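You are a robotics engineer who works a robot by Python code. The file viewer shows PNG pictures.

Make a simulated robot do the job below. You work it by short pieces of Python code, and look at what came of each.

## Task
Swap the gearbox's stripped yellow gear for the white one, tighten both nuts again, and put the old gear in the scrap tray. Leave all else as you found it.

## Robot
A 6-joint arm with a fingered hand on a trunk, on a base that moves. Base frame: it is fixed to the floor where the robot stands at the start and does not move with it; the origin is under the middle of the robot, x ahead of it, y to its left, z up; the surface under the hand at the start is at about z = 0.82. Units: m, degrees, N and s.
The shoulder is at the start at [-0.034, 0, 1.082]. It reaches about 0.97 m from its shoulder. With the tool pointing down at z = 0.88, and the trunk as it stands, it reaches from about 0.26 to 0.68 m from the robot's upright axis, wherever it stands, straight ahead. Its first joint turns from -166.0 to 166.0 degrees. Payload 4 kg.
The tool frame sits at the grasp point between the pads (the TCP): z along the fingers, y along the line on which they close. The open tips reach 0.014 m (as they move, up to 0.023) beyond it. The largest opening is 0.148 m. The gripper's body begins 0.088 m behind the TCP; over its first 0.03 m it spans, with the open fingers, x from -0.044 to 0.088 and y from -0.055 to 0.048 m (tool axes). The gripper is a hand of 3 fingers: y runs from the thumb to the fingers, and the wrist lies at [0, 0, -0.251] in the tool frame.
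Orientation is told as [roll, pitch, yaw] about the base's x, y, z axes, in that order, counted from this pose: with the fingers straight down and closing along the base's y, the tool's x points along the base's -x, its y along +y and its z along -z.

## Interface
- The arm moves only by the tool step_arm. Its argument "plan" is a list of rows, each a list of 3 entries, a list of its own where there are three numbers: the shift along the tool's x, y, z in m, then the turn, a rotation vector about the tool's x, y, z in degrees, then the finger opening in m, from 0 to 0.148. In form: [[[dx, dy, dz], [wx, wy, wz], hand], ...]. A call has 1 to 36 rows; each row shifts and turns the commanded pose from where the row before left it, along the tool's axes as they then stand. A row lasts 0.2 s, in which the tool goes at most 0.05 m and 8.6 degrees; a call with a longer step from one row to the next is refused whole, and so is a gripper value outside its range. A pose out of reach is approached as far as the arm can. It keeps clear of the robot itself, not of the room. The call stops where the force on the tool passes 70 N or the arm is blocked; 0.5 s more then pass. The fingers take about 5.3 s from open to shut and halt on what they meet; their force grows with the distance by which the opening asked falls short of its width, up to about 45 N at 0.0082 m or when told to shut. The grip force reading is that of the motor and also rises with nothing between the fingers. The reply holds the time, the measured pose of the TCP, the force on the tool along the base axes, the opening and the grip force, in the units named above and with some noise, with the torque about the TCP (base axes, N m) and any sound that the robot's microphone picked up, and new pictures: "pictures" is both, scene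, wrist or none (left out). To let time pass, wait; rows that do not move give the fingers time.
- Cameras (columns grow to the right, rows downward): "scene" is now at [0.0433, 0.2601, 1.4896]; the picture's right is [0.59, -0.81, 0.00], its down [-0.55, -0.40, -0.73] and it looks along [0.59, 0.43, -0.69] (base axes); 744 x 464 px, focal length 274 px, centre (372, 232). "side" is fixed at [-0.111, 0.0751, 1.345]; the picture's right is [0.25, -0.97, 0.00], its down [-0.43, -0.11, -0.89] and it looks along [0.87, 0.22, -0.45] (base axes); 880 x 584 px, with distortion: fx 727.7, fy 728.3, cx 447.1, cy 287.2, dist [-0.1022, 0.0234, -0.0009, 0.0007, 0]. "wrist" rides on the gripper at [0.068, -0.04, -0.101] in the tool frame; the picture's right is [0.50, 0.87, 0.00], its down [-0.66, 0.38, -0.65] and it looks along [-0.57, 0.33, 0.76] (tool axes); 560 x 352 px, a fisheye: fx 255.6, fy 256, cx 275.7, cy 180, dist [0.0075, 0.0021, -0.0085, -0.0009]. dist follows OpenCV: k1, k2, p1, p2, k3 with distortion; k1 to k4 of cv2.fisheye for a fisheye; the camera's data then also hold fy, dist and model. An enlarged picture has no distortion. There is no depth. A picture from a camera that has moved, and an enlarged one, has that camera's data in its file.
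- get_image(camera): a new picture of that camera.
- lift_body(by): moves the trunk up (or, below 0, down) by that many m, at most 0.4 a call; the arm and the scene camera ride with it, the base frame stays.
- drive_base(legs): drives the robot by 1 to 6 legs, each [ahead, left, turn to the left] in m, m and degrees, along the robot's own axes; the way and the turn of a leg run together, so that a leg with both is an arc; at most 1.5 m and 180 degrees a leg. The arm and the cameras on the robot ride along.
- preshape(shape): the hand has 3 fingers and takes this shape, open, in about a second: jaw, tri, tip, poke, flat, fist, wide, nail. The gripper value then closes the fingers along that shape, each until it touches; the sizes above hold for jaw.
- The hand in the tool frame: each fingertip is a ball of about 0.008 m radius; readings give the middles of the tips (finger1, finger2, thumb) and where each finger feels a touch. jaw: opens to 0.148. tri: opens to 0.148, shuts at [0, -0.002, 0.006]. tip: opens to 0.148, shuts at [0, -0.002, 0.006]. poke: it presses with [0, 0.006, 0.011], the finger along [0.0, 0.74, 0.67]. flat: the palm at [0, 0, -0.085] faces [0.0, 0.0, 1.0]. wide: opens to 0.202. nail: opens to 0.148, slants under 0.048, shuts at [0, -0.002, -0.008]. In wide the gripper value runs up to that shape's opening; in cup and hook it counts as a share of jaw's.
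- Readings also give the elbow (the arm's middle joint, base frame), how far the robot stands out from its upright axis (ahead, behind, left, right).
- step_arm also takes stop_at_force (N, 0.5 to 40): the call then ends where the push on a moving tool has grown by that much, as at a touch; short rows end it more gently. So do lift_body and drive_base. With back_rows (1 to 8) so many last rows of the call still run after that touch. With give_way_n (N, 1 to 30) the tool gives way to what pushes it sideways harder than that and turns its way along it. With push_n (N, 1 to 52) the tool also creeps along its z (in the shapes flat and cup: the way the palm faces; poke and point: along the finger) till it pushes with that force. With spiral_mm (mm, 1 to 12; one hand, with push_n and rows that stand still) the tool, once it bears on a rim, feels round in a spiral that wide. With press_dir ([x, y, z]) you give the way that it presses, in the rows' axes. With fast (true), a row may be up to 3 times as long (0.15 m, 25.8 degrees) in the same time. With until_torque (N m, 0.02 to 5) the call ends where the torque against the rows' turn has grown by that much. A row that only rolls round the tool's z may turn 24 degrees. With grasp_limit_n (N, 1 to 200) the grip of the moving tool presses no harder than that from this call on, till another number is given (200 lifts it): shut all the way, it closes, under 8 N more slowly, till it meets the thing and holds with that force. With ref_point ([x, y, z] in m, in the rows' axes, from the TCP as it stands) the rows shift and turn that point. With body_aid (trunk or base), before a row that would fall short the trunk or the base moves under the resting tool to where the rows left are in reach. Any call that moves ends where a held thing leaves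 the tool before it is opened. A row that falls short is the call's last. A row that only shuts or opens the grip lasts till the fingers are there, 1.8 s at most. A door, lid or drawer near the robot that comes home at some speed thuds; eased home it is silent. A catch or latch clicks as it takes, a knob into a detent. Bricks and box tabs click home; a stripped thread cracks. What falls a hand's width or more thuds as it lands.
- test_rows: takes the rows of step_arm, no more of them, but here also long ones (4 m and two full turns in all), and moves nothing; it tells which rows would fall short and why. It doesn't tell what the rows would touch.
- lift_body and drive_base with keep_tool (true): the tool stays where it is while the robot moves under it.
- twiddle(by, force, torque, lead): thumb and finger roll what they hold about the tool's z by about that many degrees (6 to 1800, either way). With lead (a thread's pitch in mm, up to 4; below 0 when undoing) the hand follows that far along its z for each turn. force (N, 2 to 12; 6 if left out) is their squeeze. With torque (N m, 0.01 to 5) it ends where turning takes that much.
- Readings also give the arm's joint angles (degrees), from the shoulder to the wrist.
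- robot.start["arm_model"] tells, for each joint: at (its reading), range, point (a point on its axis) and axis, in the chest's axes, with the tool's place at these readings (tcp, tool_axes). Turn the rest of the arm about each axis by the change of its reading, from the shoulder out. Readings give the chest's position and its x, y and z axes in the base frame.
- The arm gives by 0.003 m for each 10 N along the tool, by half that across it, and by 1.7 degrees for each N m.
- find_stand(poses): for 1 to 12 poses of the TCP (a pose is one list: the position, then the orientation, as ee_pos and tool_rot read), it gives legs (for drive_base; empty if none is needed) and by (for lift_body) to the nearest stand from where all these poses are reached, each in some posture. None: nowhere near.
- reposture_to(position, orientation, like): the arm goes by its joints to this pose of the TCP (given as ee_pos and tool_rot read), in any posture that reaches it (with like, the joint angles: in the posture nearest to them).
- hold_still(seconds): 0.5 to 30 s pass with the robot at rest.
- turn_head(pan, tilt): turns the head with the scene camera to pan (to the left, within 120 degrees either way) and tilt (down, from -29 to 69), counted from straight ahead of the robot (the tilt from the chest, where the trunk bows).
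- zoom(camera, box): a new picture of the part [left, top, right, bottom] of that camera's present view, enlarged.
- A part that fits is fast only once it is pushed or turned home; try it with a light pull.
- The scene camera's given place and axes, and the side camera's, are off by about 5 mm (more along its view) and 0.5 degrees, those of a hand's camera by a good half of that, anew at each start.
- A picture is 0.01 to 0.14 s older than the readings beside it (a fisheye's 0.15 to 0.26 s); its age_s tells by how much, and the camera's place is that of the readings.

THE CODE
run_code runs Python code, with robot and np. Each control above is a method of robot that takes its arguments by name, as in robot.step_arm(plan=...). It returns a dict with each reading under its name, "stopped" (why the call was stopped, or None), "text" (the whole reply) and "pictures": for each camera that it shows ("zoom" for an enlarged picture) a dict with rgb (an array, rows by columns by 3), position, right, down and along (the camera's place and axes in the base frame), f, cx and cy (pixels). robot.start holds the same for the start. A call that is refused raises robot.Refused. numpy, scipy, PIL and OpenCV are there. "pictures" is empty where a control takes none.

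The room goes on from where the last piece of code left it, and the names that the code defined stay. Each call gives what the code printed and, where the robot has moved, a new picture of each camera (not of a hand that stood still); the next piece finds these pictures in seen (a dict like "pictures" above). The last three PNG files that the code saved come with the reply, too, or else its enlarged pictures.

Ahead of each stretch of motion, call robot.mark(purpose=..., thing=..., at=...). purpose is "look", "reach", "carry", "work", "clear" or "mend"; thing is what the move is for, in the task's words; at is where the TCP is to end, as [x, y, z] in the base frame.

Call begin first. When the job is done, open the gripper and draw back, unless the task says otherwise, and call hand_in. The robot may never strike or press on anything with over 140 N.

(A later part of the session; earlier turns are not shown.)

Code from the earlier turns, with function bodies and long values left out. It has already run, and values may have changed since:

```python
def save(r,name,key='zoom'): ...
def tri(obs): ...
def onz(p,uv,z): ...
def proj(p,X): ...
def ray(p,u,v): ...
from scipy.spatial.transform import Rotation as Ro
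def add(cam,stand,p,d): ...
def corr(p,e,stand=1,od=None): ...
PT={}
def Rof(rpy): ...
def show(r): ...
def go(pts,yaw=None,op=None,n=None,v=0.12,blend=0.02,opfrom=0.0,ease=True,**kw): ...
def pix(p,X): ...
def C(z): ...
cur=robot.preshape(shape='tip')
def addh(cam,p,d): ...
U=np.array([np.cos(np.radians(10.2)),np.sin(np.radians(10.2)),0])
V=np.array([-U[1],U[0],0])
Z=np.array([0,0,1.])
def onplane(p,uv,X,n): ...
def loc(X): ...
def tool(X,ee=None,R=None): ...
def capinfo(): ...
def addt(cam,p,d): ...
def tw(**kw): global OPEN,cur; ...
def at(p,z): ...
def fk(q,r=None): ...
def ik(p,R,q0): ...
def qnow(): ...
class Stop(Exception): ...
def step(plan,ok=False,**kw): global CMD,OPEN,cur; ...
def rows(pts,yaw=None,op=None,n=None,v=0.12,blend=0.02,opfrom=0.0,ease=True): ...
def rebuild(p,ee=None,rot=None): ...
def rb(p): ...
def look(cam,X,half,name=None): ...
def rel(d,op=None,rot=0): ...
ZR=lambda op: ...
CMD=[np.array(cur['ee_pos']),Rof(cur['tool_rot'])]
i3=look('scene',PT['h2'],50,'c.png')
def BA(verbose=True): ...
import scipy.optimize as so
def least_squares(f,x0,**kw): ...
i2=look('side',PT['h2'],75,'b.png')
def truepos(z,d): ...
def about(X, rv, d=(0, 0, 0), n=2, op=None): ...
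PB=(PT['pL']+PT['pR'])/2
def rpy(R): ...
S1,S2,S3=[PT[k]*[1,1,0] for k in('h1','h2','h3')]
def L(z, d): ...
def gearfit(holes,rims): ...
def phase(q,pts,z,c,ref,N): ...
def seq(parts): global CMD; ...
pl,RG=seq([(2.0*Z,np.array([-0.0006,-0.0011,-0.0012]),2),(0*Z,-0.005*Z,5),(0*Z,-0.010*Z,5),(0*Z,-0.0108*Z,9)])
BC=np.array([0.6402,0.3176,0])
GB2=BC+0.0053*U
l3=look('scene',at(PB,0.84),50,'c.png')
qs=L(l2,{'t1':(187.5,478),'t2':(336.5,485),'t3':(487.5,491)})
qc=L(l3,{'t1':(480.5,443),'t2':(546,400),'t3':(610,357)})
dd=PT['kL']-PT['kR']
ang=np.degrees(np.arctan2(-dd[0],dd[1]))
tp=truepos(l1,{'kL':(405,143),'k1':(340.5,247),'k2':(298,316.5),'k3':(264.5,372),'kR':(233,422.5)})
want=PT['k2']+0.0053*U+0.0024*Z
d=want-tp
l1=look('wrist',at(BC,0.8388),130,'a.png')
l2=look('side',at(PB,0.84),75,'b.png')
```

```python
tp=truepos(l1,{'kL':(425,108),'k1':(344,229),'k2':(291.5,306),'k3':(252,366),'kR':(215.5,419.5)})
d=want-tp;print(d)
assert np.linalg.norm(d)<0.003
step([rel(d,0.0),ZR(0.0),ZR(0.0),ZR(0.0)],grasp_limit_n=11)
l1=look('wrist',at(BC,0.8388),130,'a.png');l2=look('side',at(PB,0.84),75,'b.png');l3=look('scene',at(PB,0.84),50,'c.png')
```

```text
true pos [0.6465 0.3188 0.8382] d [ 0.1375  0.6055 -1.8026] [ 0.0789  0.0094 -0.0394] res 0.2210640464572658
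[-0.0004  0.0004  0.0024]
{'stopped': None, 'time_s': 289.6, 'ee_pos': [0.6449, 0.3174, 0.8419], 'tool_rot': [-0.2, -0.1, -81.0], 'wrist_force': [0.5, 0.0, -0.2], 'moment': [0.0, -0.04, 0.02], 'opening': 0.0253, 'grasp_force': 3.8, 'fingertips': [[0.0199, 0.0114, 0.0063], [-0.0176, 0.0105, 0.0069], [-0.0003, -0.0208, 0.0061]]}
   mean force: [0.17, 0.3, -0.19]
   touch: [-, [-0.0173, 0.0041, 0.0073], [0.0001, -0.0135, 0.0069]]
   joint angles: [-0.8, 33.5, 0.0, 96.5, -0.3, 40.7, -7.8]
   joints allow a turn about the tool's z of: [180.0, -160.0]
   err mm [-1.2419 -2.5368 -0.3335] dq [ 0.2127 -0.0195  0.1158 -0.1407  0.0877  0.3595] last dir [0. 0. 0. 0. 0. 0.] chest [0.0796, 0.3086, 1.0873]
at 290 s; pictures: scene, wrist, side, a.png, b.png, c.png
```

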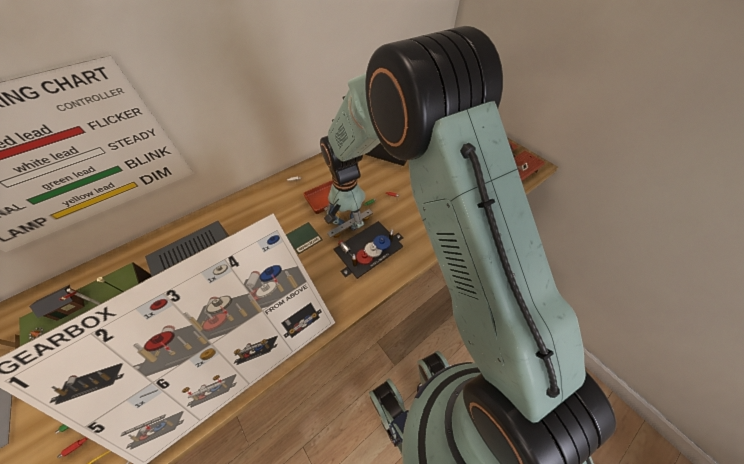

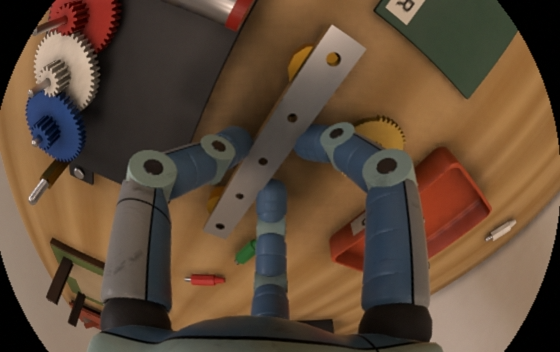

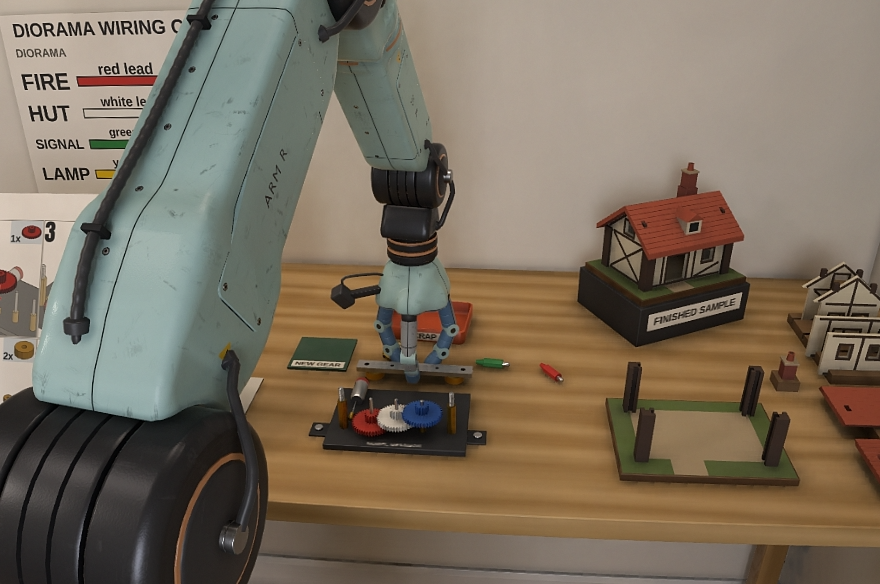

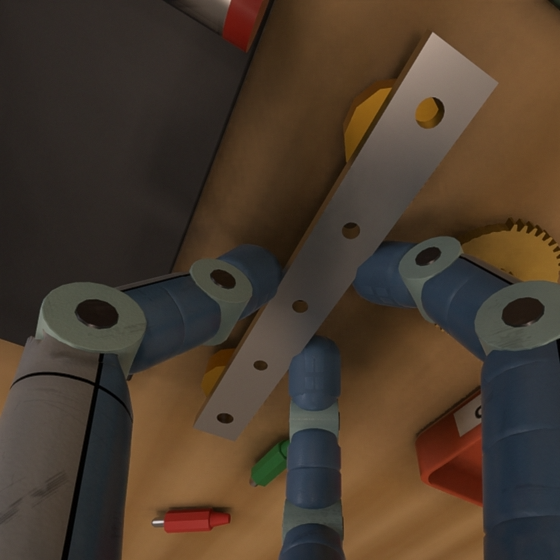

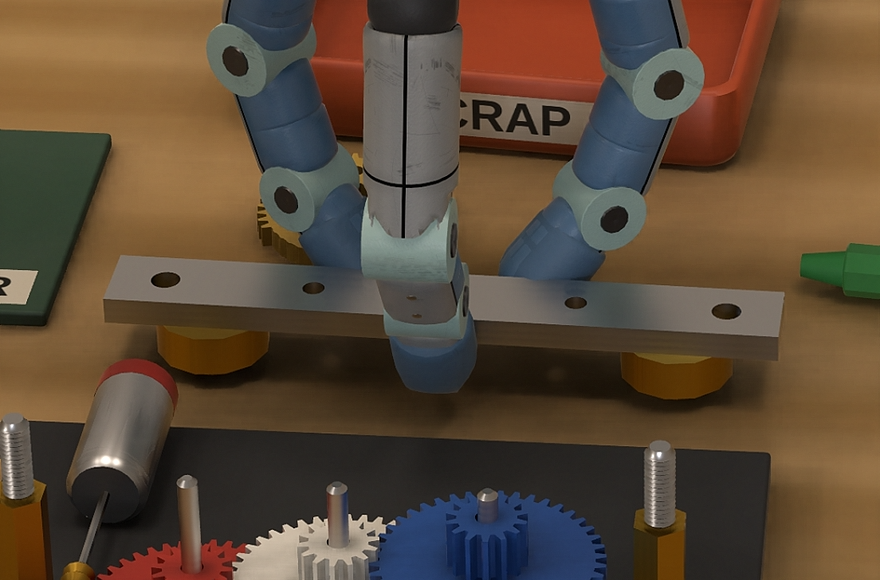

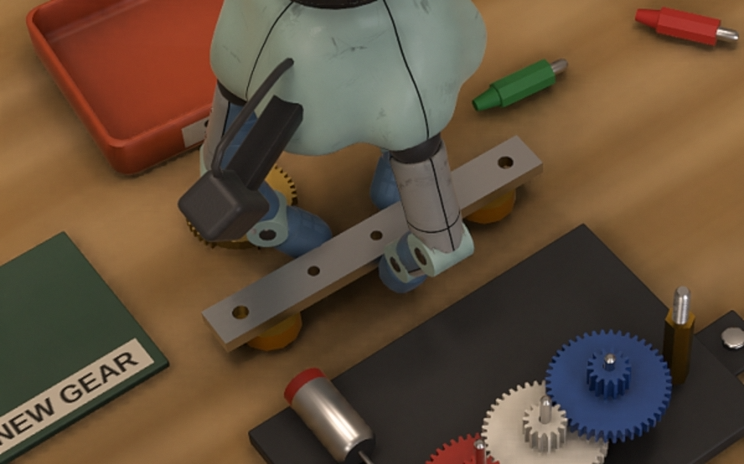

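```python
cur=robot.hold_still(seconds=1.0);show(cur)
l1=look('wrist',at(BC,0.8388),130,'a.png');l2=look('side',at(PB,0.84),75,'b.png');l3=look('scene',at(PB,0.84),50,'c.png')
```

```text
{'stopped': None, 'time_s': 290.6, 'ee_pos': [0.6448, 0.3174, 0.8419], 'tool_rot': [-0.2, -0.1, -81.0], 'wrist_force': [-0.7, 0.1, -0.1], 'moment': [0.0, 0.01, 0.03], 'opening': 0.0207, 'grasp_force': 11.4, 'fingertips': [[0.0081, 0.0084, 0.0035], [-0.0066, 0.0098, 0.0017], [-0.0004, -0.02, 0.0062]]}
   mean force: [-0.06, 0.22, 0.41]
   touch: [[0.0066, 0.0038, 0.0035], [-0.0074, 0.0041, 0.0035], [-0.0002, -0.0138, 0.0068]]
   joint angles: [-0.8, 33.5, 0.0, 96.5, -0.3, 40.7, -7.8]
at 291 s; pictures: scene, wrist, side, a.png, b.png, c.png
```

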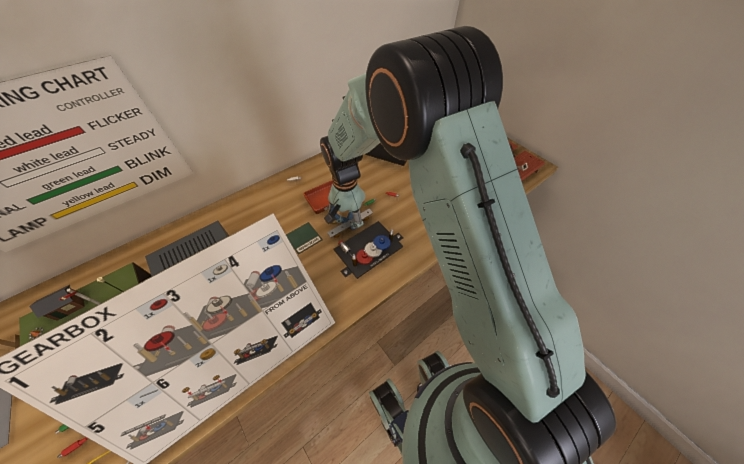

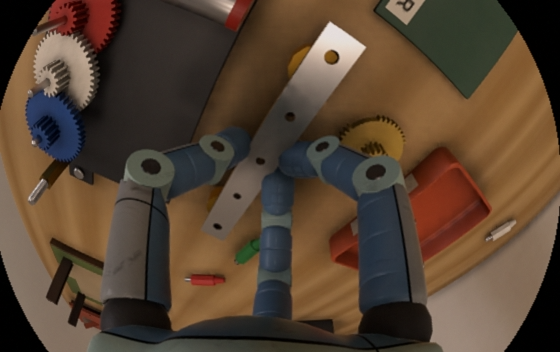

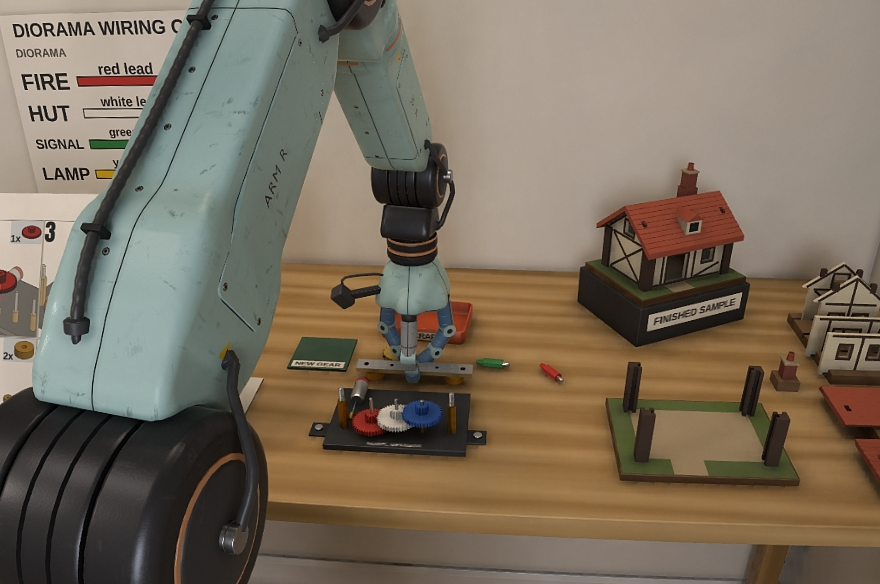

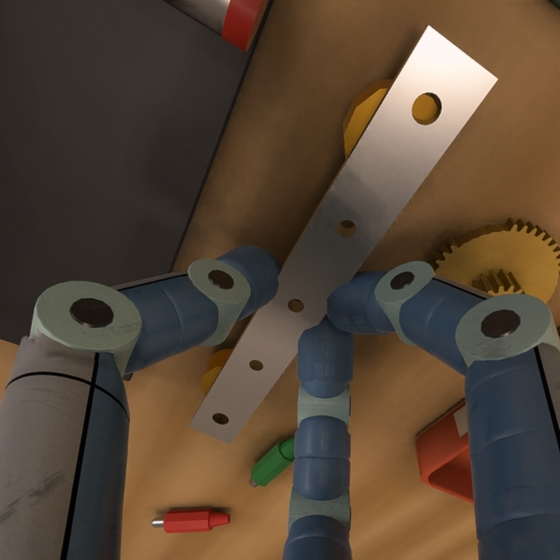

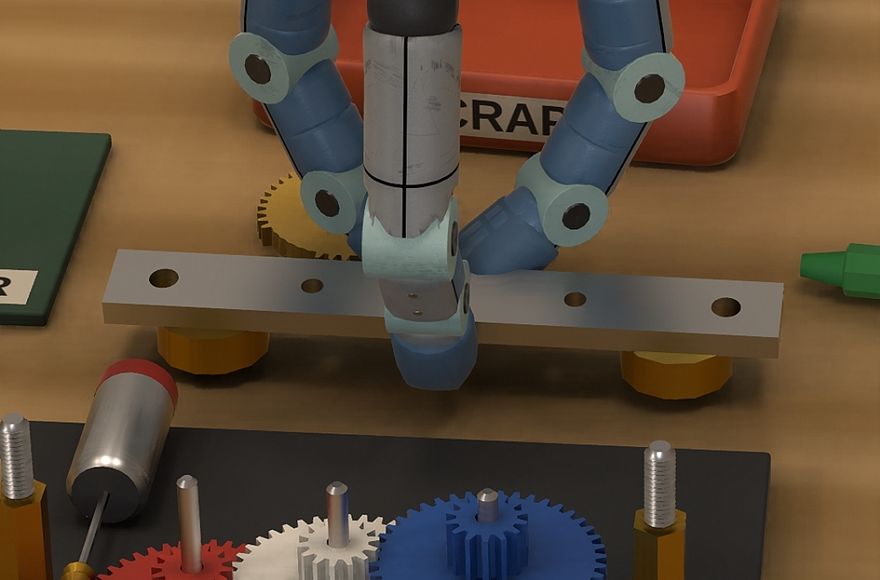

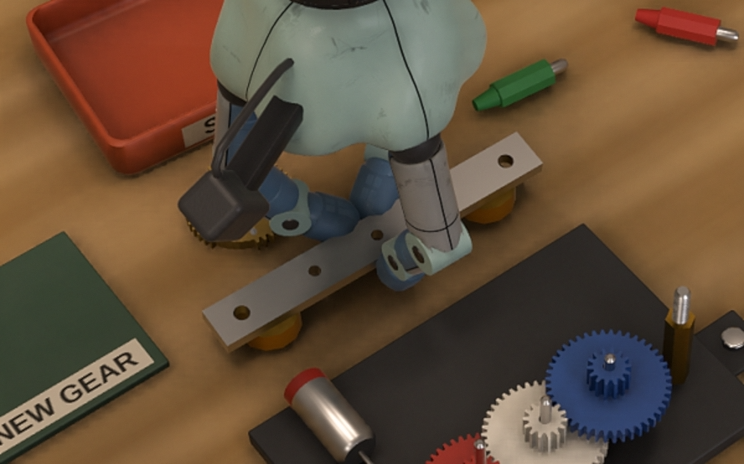

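```python
BM={'L':(0,.0622,0),'1':(0,.029,0),'2':(0,0,0),'3':(0,-.029,0),'R':(0,-.0622,0),'fl':(.009,.0743,0),'nl':(-.009,.0743,0),'fr':(.009,-.0743,0),'nr':(-.009,-.0743,0),'nlb':(-.009,.0743,-.006),'nrb':(-.009,-.0743,-.006)}
dd=PT['sL']-PT['sR'];GA=np.degrees(np.arctan2(-dd[0],dd[1]));RGB=Ro.from_euler('z',GA,degrees=True).as_matrix();SC=(PT['sL']+PT['sR'])/2;print(GA,SC,np.linalg.norm(dd))
def barfit(views,X0):
    def f(x):
        R=Ro.from_rotvec(x[3:6]).as_matrix()@RGB;o=[]
        for i,(q,sg,d) in enumerate(views):
            w=dict(q);e=x[6+3*i:9+3*i];w['position']=q['position']+e;o+=list(e/sg)
            for n,uv in d.items():
                X=x[:3]+R@BM[n];o+=list((proj(w,X)-uv)*((X-w['position'])@w['along'])/w['f']/.0002)
        return np.array(o)
    s=so.least_squares(f,np.r_[X0,np.zeros(3+3*len(views))],x_scale=.001);x=s.x;R=Ro.from_rotvec(x[3:6]).as_matrix()
    print('bar',x[:3],'rot U,V,Z',np.degrees(RGB.T@x[3:6]),'rms',np.sqrt(np.mean(s.fun**2)),'shifts',x[6:]*1000)
    for n in 'LR': print(n,'to stud',(PT['s'+n]-(x[:3]+R@RGB@(np.array(BM[n])-[0,0,.006])))*1000)
    return x[:3],R
qs=L(l2,{'t1':(187.5,478),'t2':(336.5,485),'t3':(487.5,491)});qc=L(l3,{'t1':(480.5,443),'t2':(546,400),'t3':(610,357)})
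Bp,BR=barfit([(qs,.0002,{'fl':(118,249),'nl':(102,302),'fr':(783,282),'nr':(778,336),'nlb':(104,322),'nrb':(778,357),'L':(163.5,278),'1':(312,286),'3':(575,299),'R':(726.5,307)}),
 (qc,.0003,{'L':(241.5,312.5),'1':(314.5,271),'2':(377,235),'R':(505.5,161),'fl':(203,313),'nl':(227,345),'fr':(517,131),'nr':(543,161)}),
 (C(l1),.001,{'nl':(429,25),'fl':(498,79),'nr':(191,427),'fr':(229,444),'L':(426.5,108.5),'1':(348,227.5),'2':(296,305.5),'3':(256,365),'R':(220,418.5)})],PT['k2'])
goal=np.array(at(SC,0.8935));T=goal+BR.T@(np.array(cur['ee_pos'])-Bp)+(CMD[0]-np.array(cur['ee_pos']))*0.7;Rb=BR.T@CMD[1];print(T,rpy(Rb))
robot.mark(purpose='carry',thing='gearbox top bar',at=at(T,0.872))
go([at(CMD[0],0.915),at(T,0.918),T],yaw=rpy(Rb),n=15,blend=0.02)
k1=look('wrist',cur['ee_pos'],135,'a.png');k2=look('side',PT['h2']+0.008*Z,75,'b.png');k3=look('scene',PT['h2'],42,'c.png')
```

```text
10.387273928279805 [0.5256 0.304  0.8811] 0.12431317893791892
side shift [-0.0927  0.0822 -0.0374] res 0.1269271283631279
scene shift [0.001  0.1249 0.331 ] res 0.15928873267038376
bar [0.6403 0.3185 0.8398] rot U,V,Z [ 0.1373 -6.7145 -0.8349] rms 1.2769833151902423 shifts [ 0.0274 -0.0785  0.1459 -0.1079  0.0174 -0.2032  0.5129  1.7698 -1.3881]
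L to stud [-116.2558  -14.8179   47.2308]
R to stud [-114.5073  -14.4227   47.4076]
[0.5313 0.3048 0.8954] [ -6.713   -0.1963 -79.6904]
{'stopped': None, 'time_s': 293.9, 'ee_pos': [0.5303, 0.3037, 0.895], 'tool_rot': [-6.9, 0.0, -80.0], 'wrist_force': [-0.4, -0.1, -0.3], 'moment': [0.0, 0.0, 0.05], 'opening': 0.0205, 'grasp_force': 11.0, 'fingertips': [[0.0081, 0.0084, 0.0035], [-0.0066, 0.0098, 0.0017], [-0.0004, -0.02, 0.0062]]}
   touch: [[0.007, 0.0047, 0.003], [-0.0076, 0.0041, 0.0036], [0.0003, -0.014, 0.0061]]
   joint angles: [0.2, 18.5, 0.0, 114.4, -1.7, 44.4, -8.7]
   joints allow a turn about the tool's z of: [180.0, -160.0]
   err mm [-0.9795 -1.1031 -0.3732] dq [ 0.258   0.0523  0.0138  0.303   0.1482 -0.1889] last dir [-1.  1.  1. -1. -1.  1.] chest [0.0795, 0.3087, 1.0873]
at 294 s; pictures: scene, wrist, side, a.png, b.png, c.png
```

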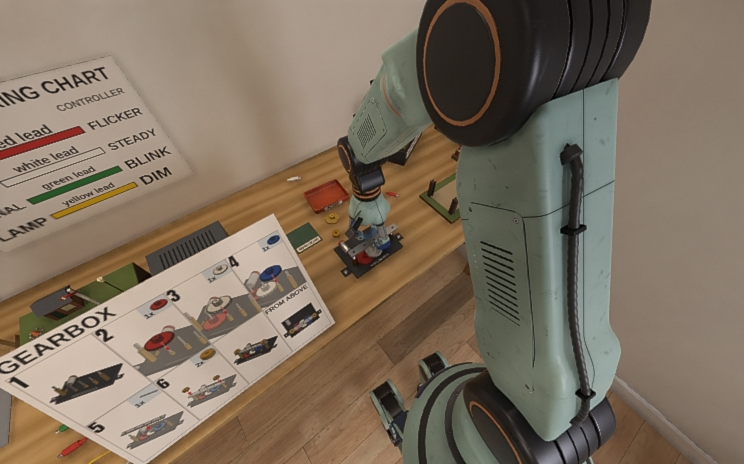

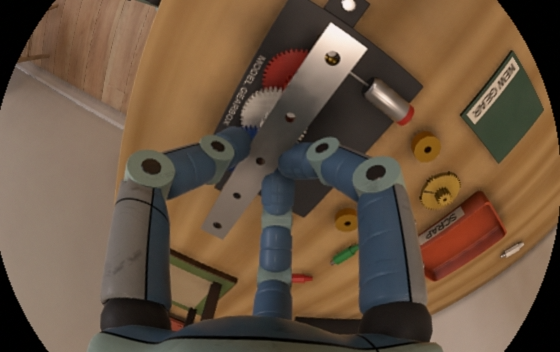

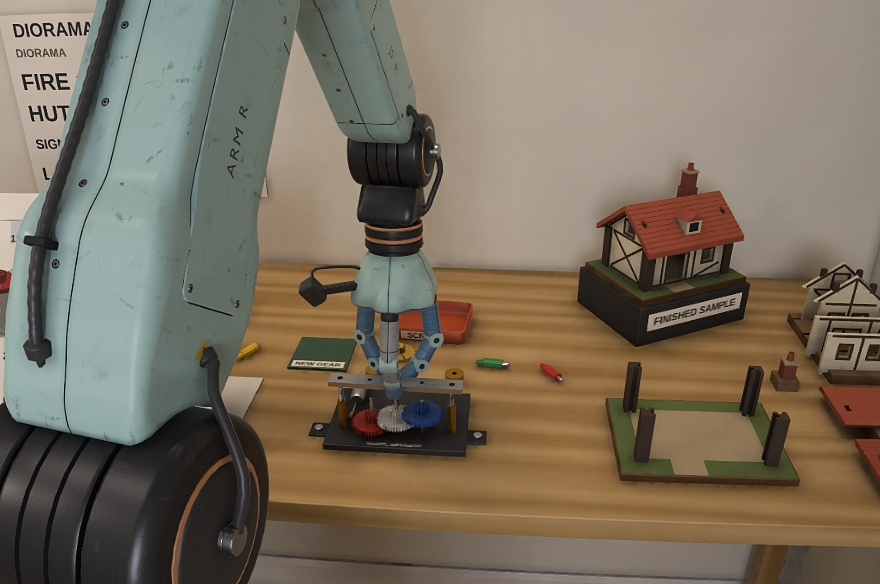

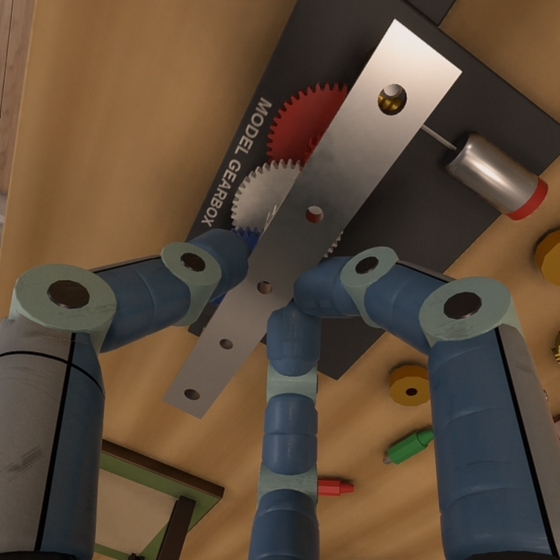

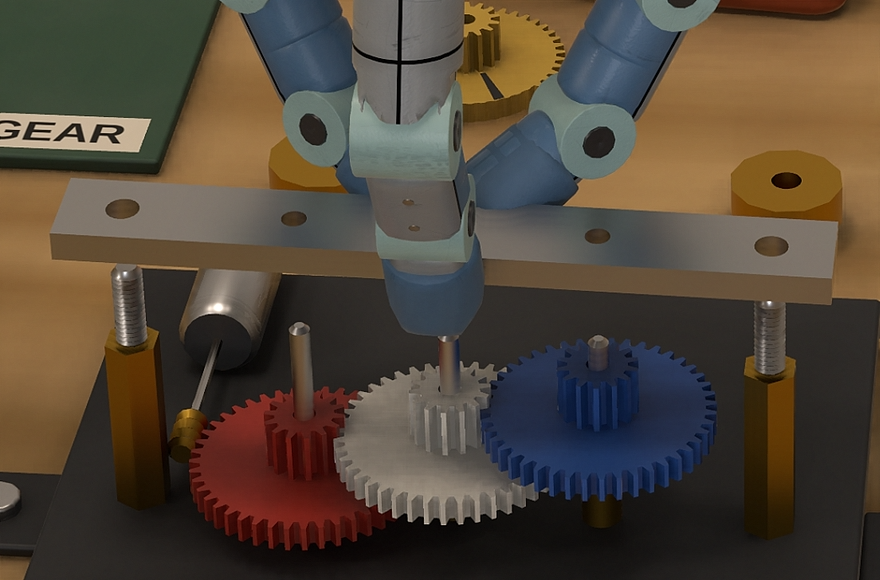

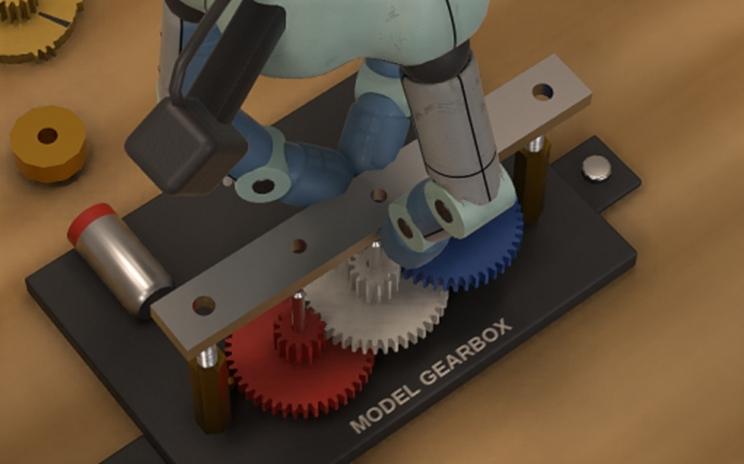

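```python
Rp0,RR0=barfit([(C(i2),.0001,{'fl':(72,248),'nl':(54,302),'fr':(829,281),'nr':(824,335),'nlb':(55,327),'nrb':(823,361),'1':(293.5,284),'3':(592.5,297)}),
 (L(i3,{'bR':(563,173),'pL':(96,146.5)}),.0002,{'fl':(186,329),'nl':(213,364),'fr':(521,111),'nr':(551,143),'1':(307,275.5),'2':(374,232.5)})],PT['h2'])
Bp,BR=barfit([(C(k2),.0001,{'fl':(69,179),'nl':(50,233),'fr':(838,221),'nr':(832,277),'nlb':(52,259),'nrb':(831,304),'L':(122.5,208.5),'1':(293.5,218.5),'3':(597,236),'R':(771,246)}),
 (L(k3,{'bR':(597,167),'pL':(47.5,135.5)}),.0002,{'L':(203.5,305.5),'1':(299,246),'2':(379,195.5),'R':(543,91.5),'fl':(152,308),'nl':(186,351),'fr':(556,54),'nr':(592,92)}),
 (C(k1),.001,{'nl':(394,18),'fl':(463,71),'nr':(162,401),'fr':(200,418),'L':(391.5,98.5),'1':(314.5,214),'2':(265,287.5),'3':(226.5,344),'R':(192,394.5)})],goal)
Bp2,BR2=barfit([(C(k2),.0001,{'fl':(69,179),'nl':(50,233),'fr':(838,221),'nr':(832,277),'nlb':(52,259),'nrb':(831,304),'L':(122.5,208.5),'1':(293.5,218.5),'3':(597,236),'R':(771,246)}),
 (L(k3,{'bR':(597,167),'pL':(47.5,135.5)}),.0002,{'L':(203.5,305.5),'1':(299,246),'2':(379,195.5),'R':(543,91.5),'fl':(152,308),'nl':(186,351),'fr':(556,54),'nr':(592,92)})],goal)
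```

```text
scene shift [-0.0799  0.0202 -0.0454] res 0.0661221023817526
bar [0.5259 0.3042 0.8704] rot U,V,Z [-0.1807  0.4307 -0.379 ] rms 1.1433419072691131 shifts [ 0.0069  0.038   0.0151 -0.0277 -0.1518 -0.0605]
L to stud [-0.6442 -0.2316 16.9744]
R to stud [ 0.1487 -0.0012 16.3524]
scene shift [-0.0579  0.138  -0.0595] res 0.014441495230263977
bar [0.5247 0.3035 0.8939] rot U,V,Z [ 1.0004 -1.0226 -0.173 ] rms 0.9201421989944475 shifts [-0.023  -0.0018 -0.0036  0.1105 -0.0173  0.0473 -0.4622  0.6085 -0.8225]
L to stud [ 0.6023  0.3854 -7.7527]
R to stud [ 0.9404  0.516  -5.8043]
scene shift [-0.0579  0.138  -0.0595] res 0.014441495230263977
bar [0.5248 0.3035 0.8939] rot U,V,Z [ 0.9534 -1.1144 -0.2701] rms 0.8910234742309227 shifts [-0.0267 -0.0016 -0.0152  0.1069  0.0063  0.0609]
L to stud [ 0.4698  0.3517 -7.6701]
R to stud [ 1.0145  0.5211 -5.8214]
at 294 s; pictures: none, as the robot has not moved
```

```python
rv=-1.0*U+1.2*V-0.05*Z
arm=np.array(cur['ee_pos'])-Bp;ex=np.cross(np.radians(rv),arm)
pl,RG=seq([(rv,np.array([0.001,0.0006,-0.004])+ex,2),(0*Z,-0.006*Z,6),(0*Z,-0.008*Z,4),(0*Z,-0.0085*Z,8)])
step(pl,stop_at_force=3.5,ok=True);CMD[1]=RG
k1=look('wrist',cur['ee_pos'],135,'a.png');k2=look('side',PT['h2'],75,'b.png');k3=look('scene',PT['h2'],42,'c.png')
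```

```text
{'stopped': "stopped in row 20: the force on the tool changed by as much as was asked; the commanded pose now lies on the row's line, as far along as the tool got", 'time_s': 298.7, 'ee_pos': [0.5309, 0.3039, 0.8717], 'tool_rot': [-7.6, -1.0, -80.0], 'wrist_force': [0.4, -0.4, 2.2], 'moment': [-0.01, 0.02, 0.02], 'opening': 0.0209, 'grasp_force': 10.9, 'fingertips': [[0.0066, 0.0083, 0.0015], [-0.0061, 0.0088, 0.0016], [0.0001, -0.0188, 0.0071]]}
   touch: [[0.0068, 0.0037, 0.0019], [-0.0059, 0.0032, 0.0019], [0.0007, -0.0141, 0.0054]]
   joint angles: [-0.5, 21.8, 0.0, 114.1, -3.4, 42.1, -6.6]
   joints allow a turn about the tool's z of: [180.0, -160.0]
   stopped in row 20: the force on the tool changed by as much as was asked; the commanded pose now lies on the row's line, as far along as the tool got
at 299 s; pictures: scene, wrist, side, a.png, b.png, c.png
```

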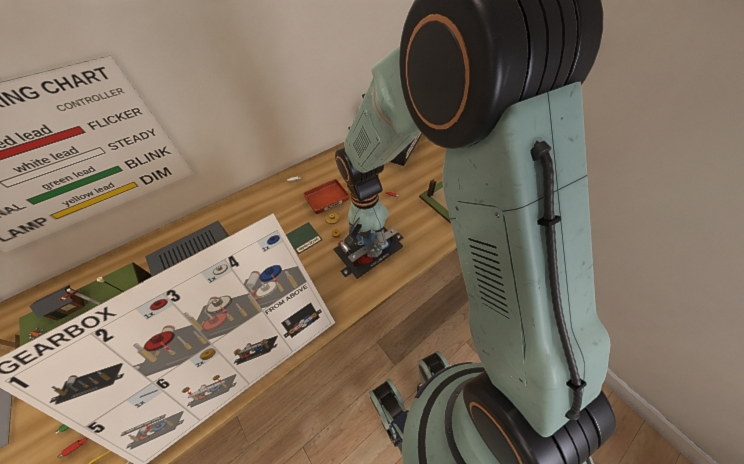

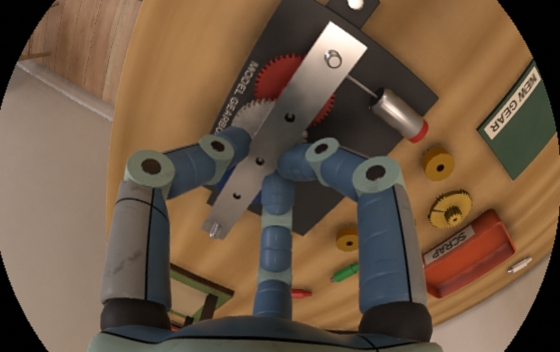

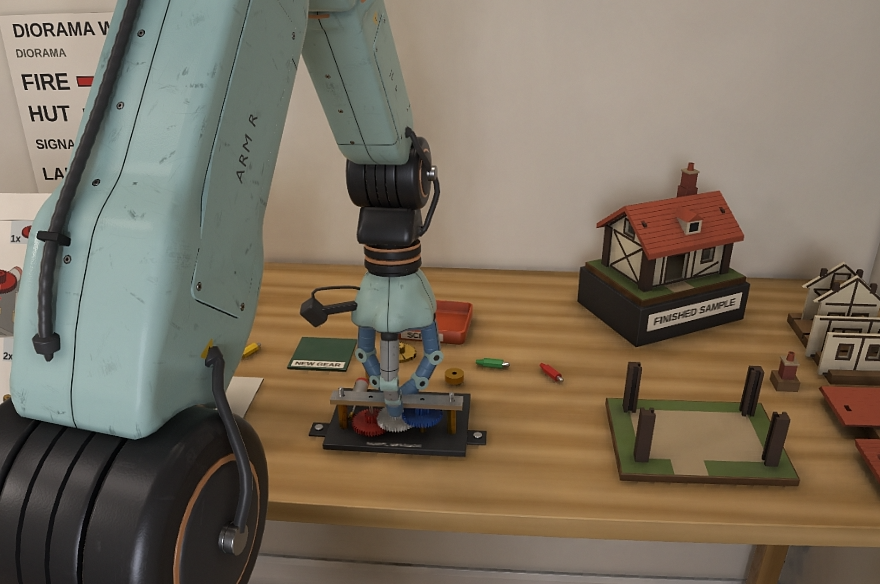

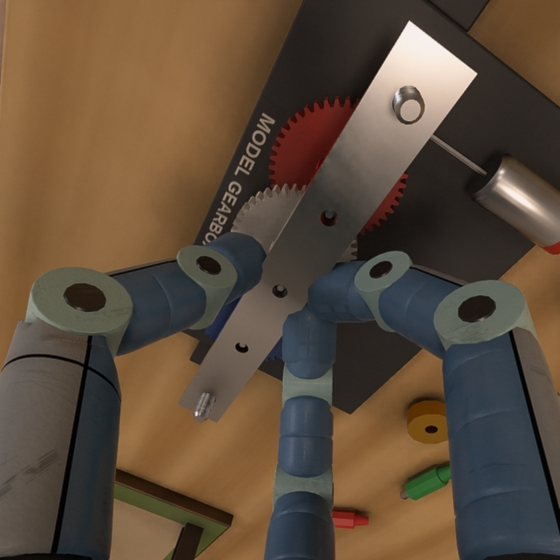

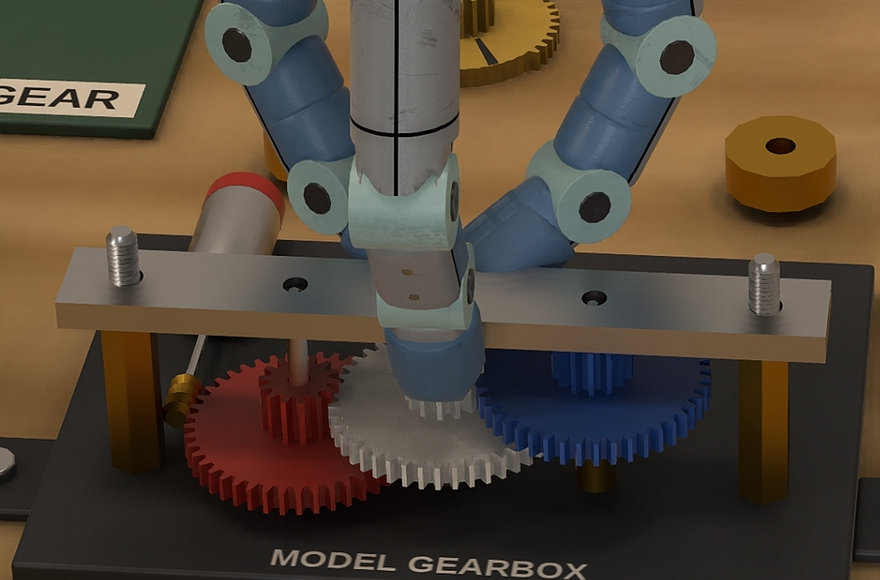

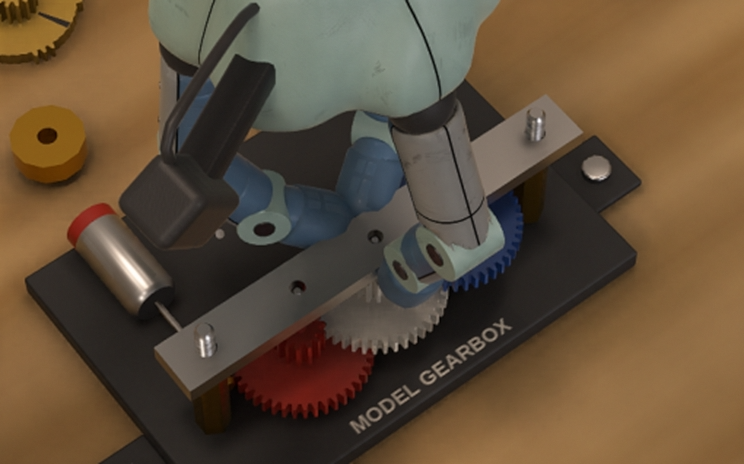

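```python
robot.mark(purpose='clear',thing='gearbox top bar',at=at(CMD[0],0.9))
step([rel([0,0,0.0007],0.043),ZR(0.043),ZR(0.043)])
assert cur['grasp_force']<1
PLn=PT['pL']*[1,1,0]
robot.mark(purpose='reach',thing='left nut',at=at(PLn,0.836))
go([at(CMD[0],0.886)],n=2,ease=False) if False else None
pl=rows([at(CMD[0],0.92),at(PLn,0.905),at(PLn,0.856)],yaw=-20,op=0.036,opfrom=0.4,n=14,blend=0.025)
print([round(np.linalg.norm(p[1]),1) for p in pl[:4]],[round(np.linalg.norm(p[0]),4) for p in pl[:4]])
step(pl)
m1=look('wrist',PT['pL'],70,'a.png');k2=look('side',PT['h2'],75,'b.png')
```

```text
{'stopped': None, 'time_s': 300.0, 'ee_pos': [0.5309, 0.3039, 0.8712], 'tool_rot': [-7.6, -1.0, -80.0], 'wrist_force': [0.5, -0.3, -0.4], 'moment': [0.01, 0.02, 0.01], 'opening': 0.0441, 'grasp_force': 0.0, 'fingertips': [[0.0262, 0.0149, 0.0063], [-0.0268, 0.0152, 0.006], [0.0001, -0.0299, 0.0063]]}
   mean force: [-0.25, -0.09, 0.1]
   joint angles: [-0.5, 21.9, 0.0, 114.1, -3.4, 42.0, -6.6]
   joints allow a turn about the tool's z of: [180.0, -160.0]
   err mm [ 0.   0.  -1.2] dq [ 0.1566 -0.0009  0.2527  0.3819 -0.5396 -0.1834] last dir [0. 0. 0. 0. 0. 0.] chest [0.0795, 0.3086, 1.0873]
[np.float64(0.9), np.float64(2.5), np.float64(3.8), np.float64(4.8)] [np.float64(0.0029), np.float64(0.0081), np.float64(0.0125), np.float64(0.0157)]
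{'stopped': None, 'time_s': 303.1, 'ee_pos': [0.6319, 0.37, 0.8536], 'tool_rot': [0.3, 0.3, -20.4], 'wrist_force': [0.5, 0.2, -0.9], 'moment': [-0.03, -0.01, 0.01], 'opening': 0.0356, 'grasp_force': 0.0, 'fingertips': [[0.0221, 0.0118, 0.0063], [-0.0222, 0.013, 0.0058], [0.0, -0.0258, 0.0061]]}
   joint angles: [-6.4, 31.2, 0.0, 98.7, -1.1, 41.0, -62.3]
   joints allow a turn about the tool's z of: [230.0, -110.0]
   err mm [ 0.1839  0.4385 -2.4   ] dq [ 0.155   0.3375 -0.1621  0.6542 -0.0542 -0.2445] last dir [ 1.  1.  1.  1. -1. -1.] chest [0.0796, 0.3086, 1.0873]
at 303 s; pictures: scene, wrist, side, a.png, b.png
```

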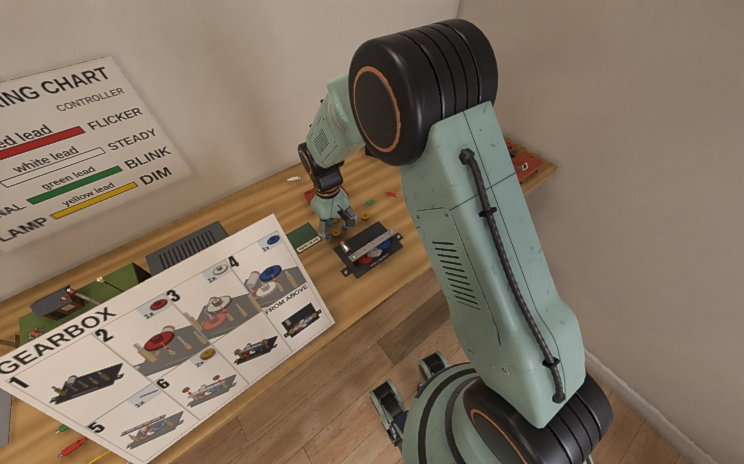

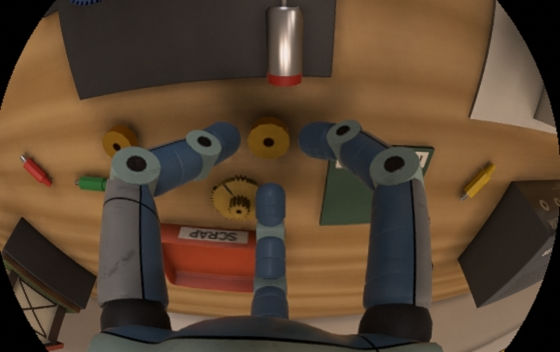

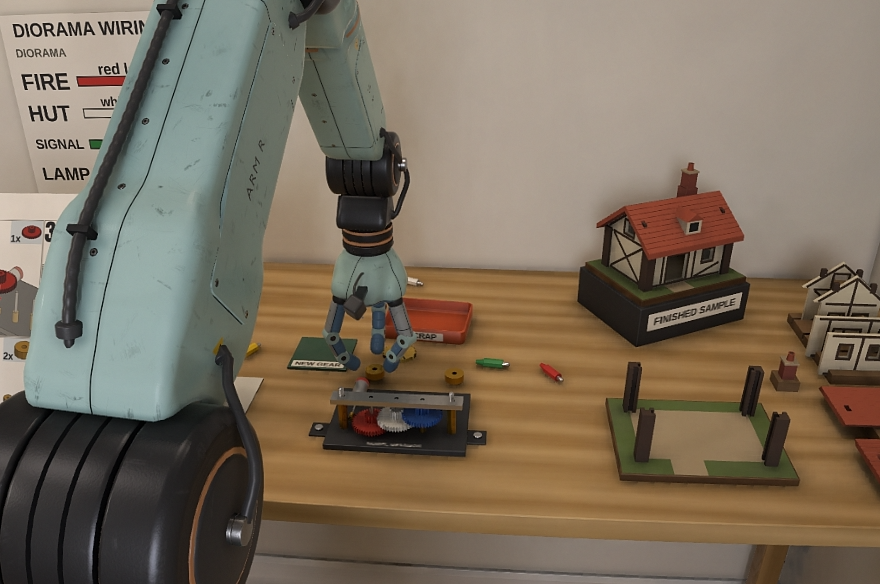

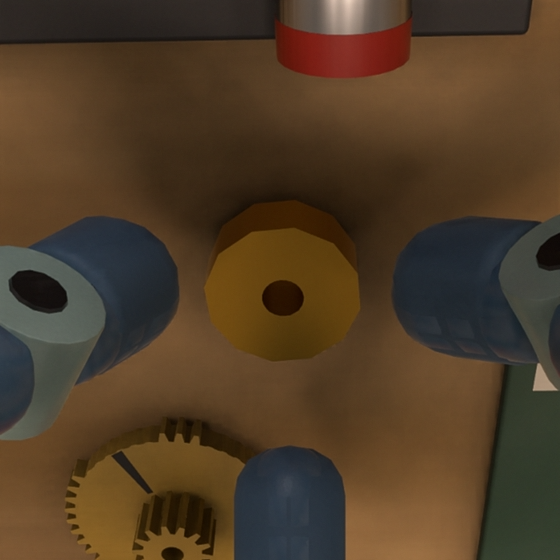

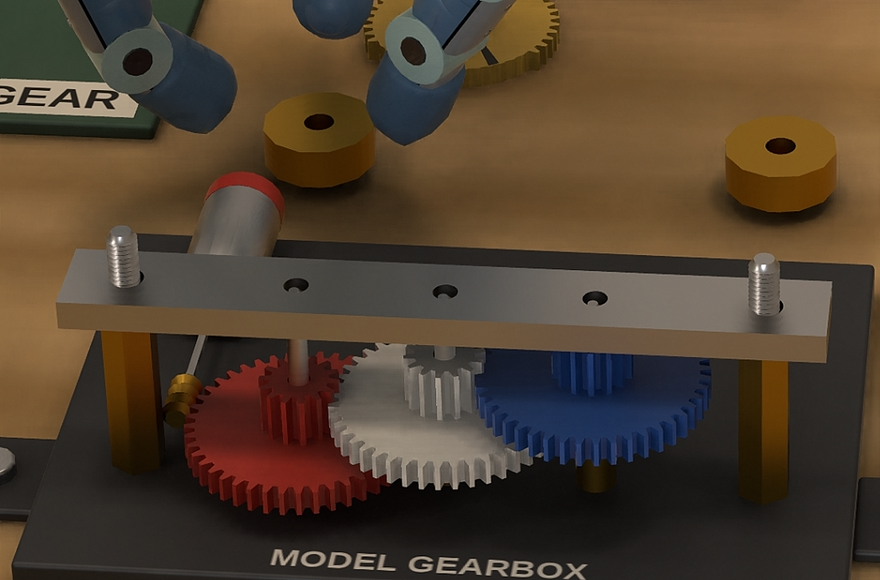

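```python
X=onz(C(m1),(282.5,297.5),0.8327);d=(X-np.array(cur['ee_pos']))*[1,1,0];print(X,d)
T=CMD[0]+0.8*d
pl=rows([at(T,0.849),at(T,0.841)],yaw=-20,op=0.032,n=4,ease=False)+[[[0,0,0.001],[0,0,0],0.032]]*8
step(pl,stop_at_force=1.5,ok=True)
CMD[1]=Rof([0,0,-20])
m1=look('wrist',PT['pL'],70,'a.png');m2=look('side',PT['pL'],45,'b.png')
```

```text
[0.6306 0.3694 0.8327] [-0.0013 -0.0006 -0.    ]
{'stopped': "stopped in row 11: the force on the tool changed by as much as was asked; the commanded pose now lies on the row's line, as far along as the tool got", 'time_s': 305.9, 'ee_pos': [0.6305, 0.3694, 0.834], 'tool_rot': [0.2, 0.3, -20.5], 'wrist_force': [0.0, -0.3, 1.1], 'moment': [0.0, -0.02, 0.02], 'opening': 0.0324, 'grasp_force': 0.1, 'fingertips': [[0.0213, 0.0122, 0.0059], [-0.021, 0.0115, 0.0063], [0.0006, -0.0243, 0.0058]]}
   touch: [-, [-0.0213, 0.0092, 0.0151], -]
   joint angles: [-6.4, 33.1, 0.0, 99.0, -1.1, 38.7, -62.2]
   joints allow a turn about the tool's z of: [230.0, -110.0]
   stopped in row 11: the force on the tool changed by as much as was asked; the commanded pose now lies on the row's line, as far along as the tool got
at 306 s; pictures: scene, wrist, side, a.png, b.png
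```

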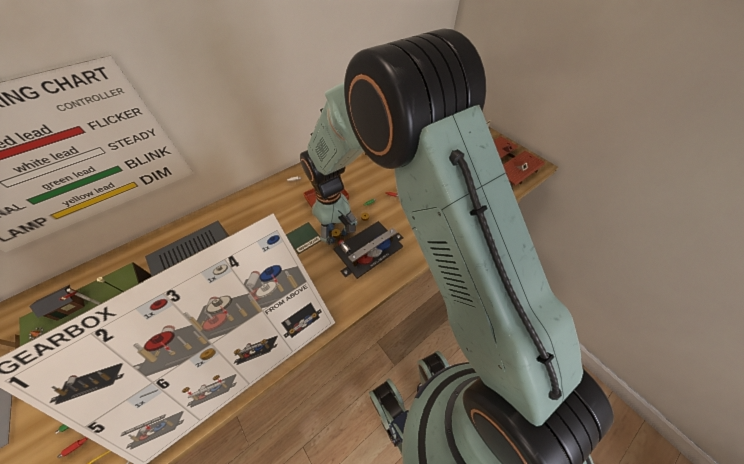

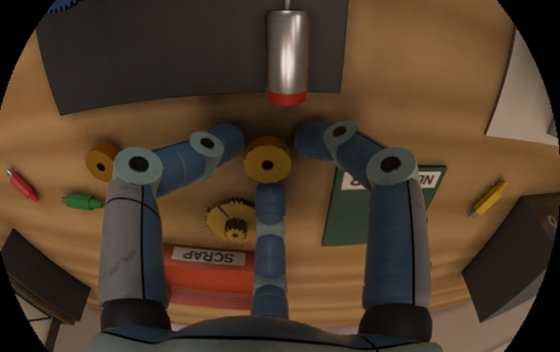

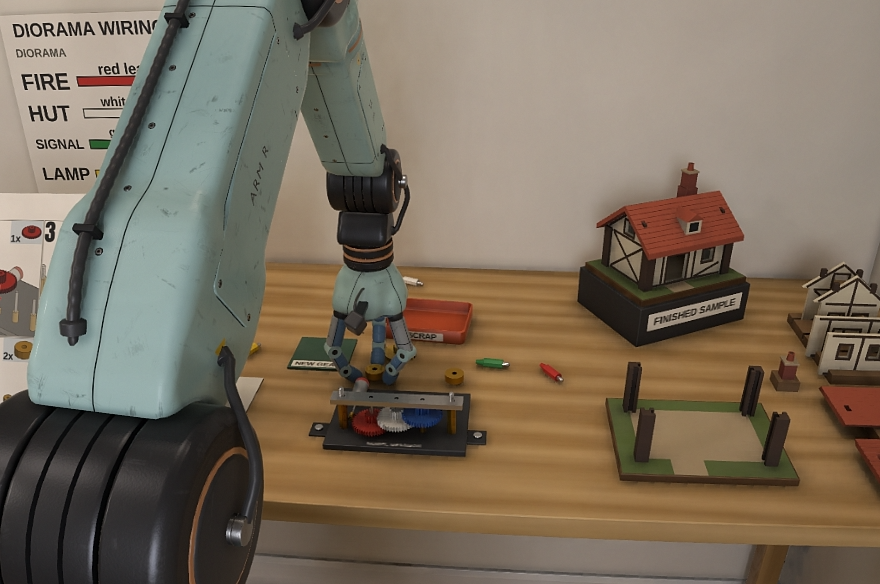

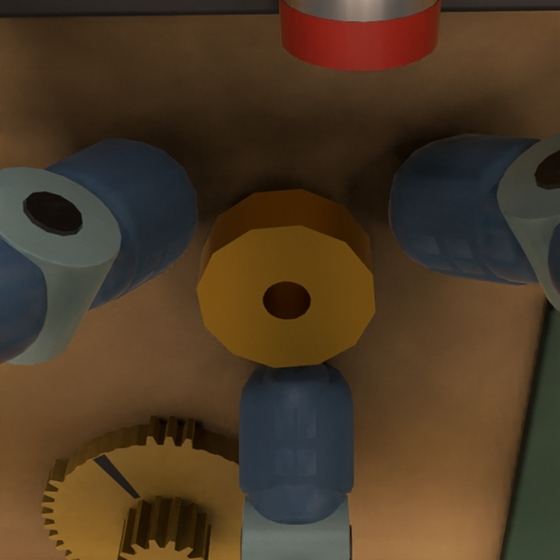

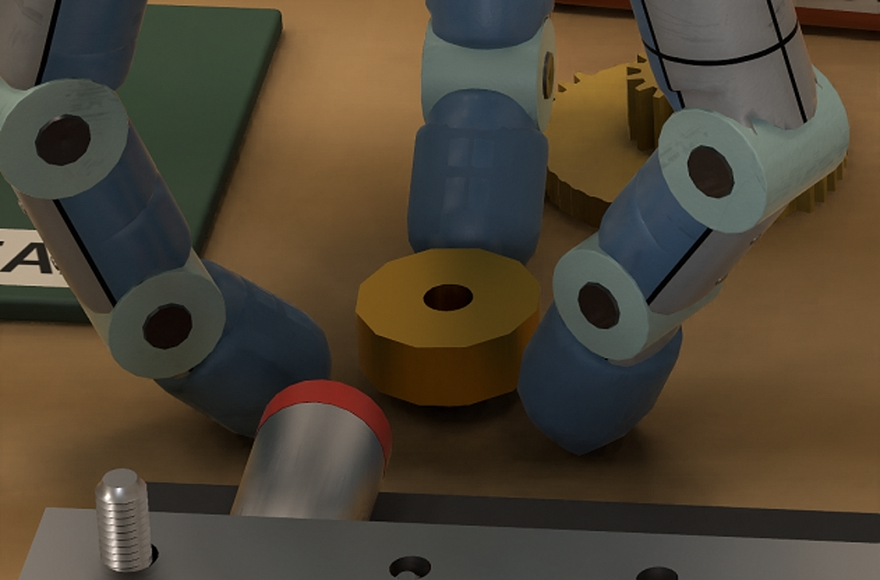

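```python
step([rel(-0.0009*V+0.0003*U+0.0006*Z),ZR(0.0),ZR(0.0),ZR(0.0),ZR(0.0)],grasp_limit_n=12)
assert cur['grasp_force']>6 and cur['opening']>0.012
SL=PT['sL']*[1,1,0];SR=PT['sR']*[1,1,0]
robot.mark(purpose='carry',thing='left nut',at=at(SL,0.889))
go([at(CMD[0],0.927),at(SL,0.927),at(SL,0.901)],n=14,blend=0.025)
n1=look('wrist',np.array(cur['ee_pos'])-0.005*Z,70,'a.png');n2=look('side',at(SL,0.888),40,'b.png');n3=look('scene',at(SL,0.888),25,'c.png')
```

```text
{'stopped': None, 'time_s': 307.5, 'ee_pos': [0.6312, 0.3688, 0.8359], 'tool_rot': [0.2, 0.3, -20.5], 'wrist_force': [-0.4, 0.3, 0.0], 'moment': [0.05, 0.01, 0.0], 'opening': 0.022, 'grasp_force': 8.2, 'fingertips': [[0.0146, 0.0084, 0.0046], [-0.0144, 0.0084, 0.0044], [-0.0004, -0.0184, 0.0044]]}
   mean force: [-0.04, -0.38, -0.32]
   touch: [[0.0117, 0.0055, 0.0053], [-0.012, 0.0048, 0.0047], [-0.0009, -0.0131, 0.0051]]
   joint angles: [-6.2, 33.1, 0.0, 98.9, -1.1, 38.9, -62.4]
   joints allow a turn about the tool's z of: [230.0, -110.0]
   err mm [0.2454 0.2327 1.3   ] dq [ 0.1269 -0.0306 -0.2423  0.5508  0.4409 -0.0596] last dir [0. 0. 0. 0. 0. 0.] chest [0.0796, 0.3087, 1.0873]
{'stopped': None, 'time_s': 310.6, 'ee_pos': [0.515, 0.3644, 0.9032], 'tool_rot': [0.2, 0.3, -20.5], 'wrist_force': [0.1, -0.1, -0.7], 'moment': [0.02, -0.02, -0.03], 'opening': 0.0216, 'grasp_force': 8.6, 'fingertips': [[0.0141, 0.0086, 0.0046], [-0.0144, 0.0084, 0.0044], [-0.0004, -0.0184, 0.0044]]}
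   touch: [[0.011, 0.0036, 0.005], [-0.0107, 0.0041, 0.0047], [0.0, -0.0134, 0.0045]]
   joint angles: [-7.7, 13.3, 0.0, 122.0, -1.6, 35.5, -60.4]
   joints allow a turn about the tool's z of: [230.0, -110.0]
   err mm [ 0.6137 -0.7757  2.2   ] dq [ 0.3205 -0.1399 -0.3096  0.6703  0.6008 -0.3716] last dir [ 1.  1.  1. -1. -1.  1.] chest [0.0796, 0.3086, 1.0873]
at 311 s; pictures: scene, wrist, side, a.png, b.png, c.png
```

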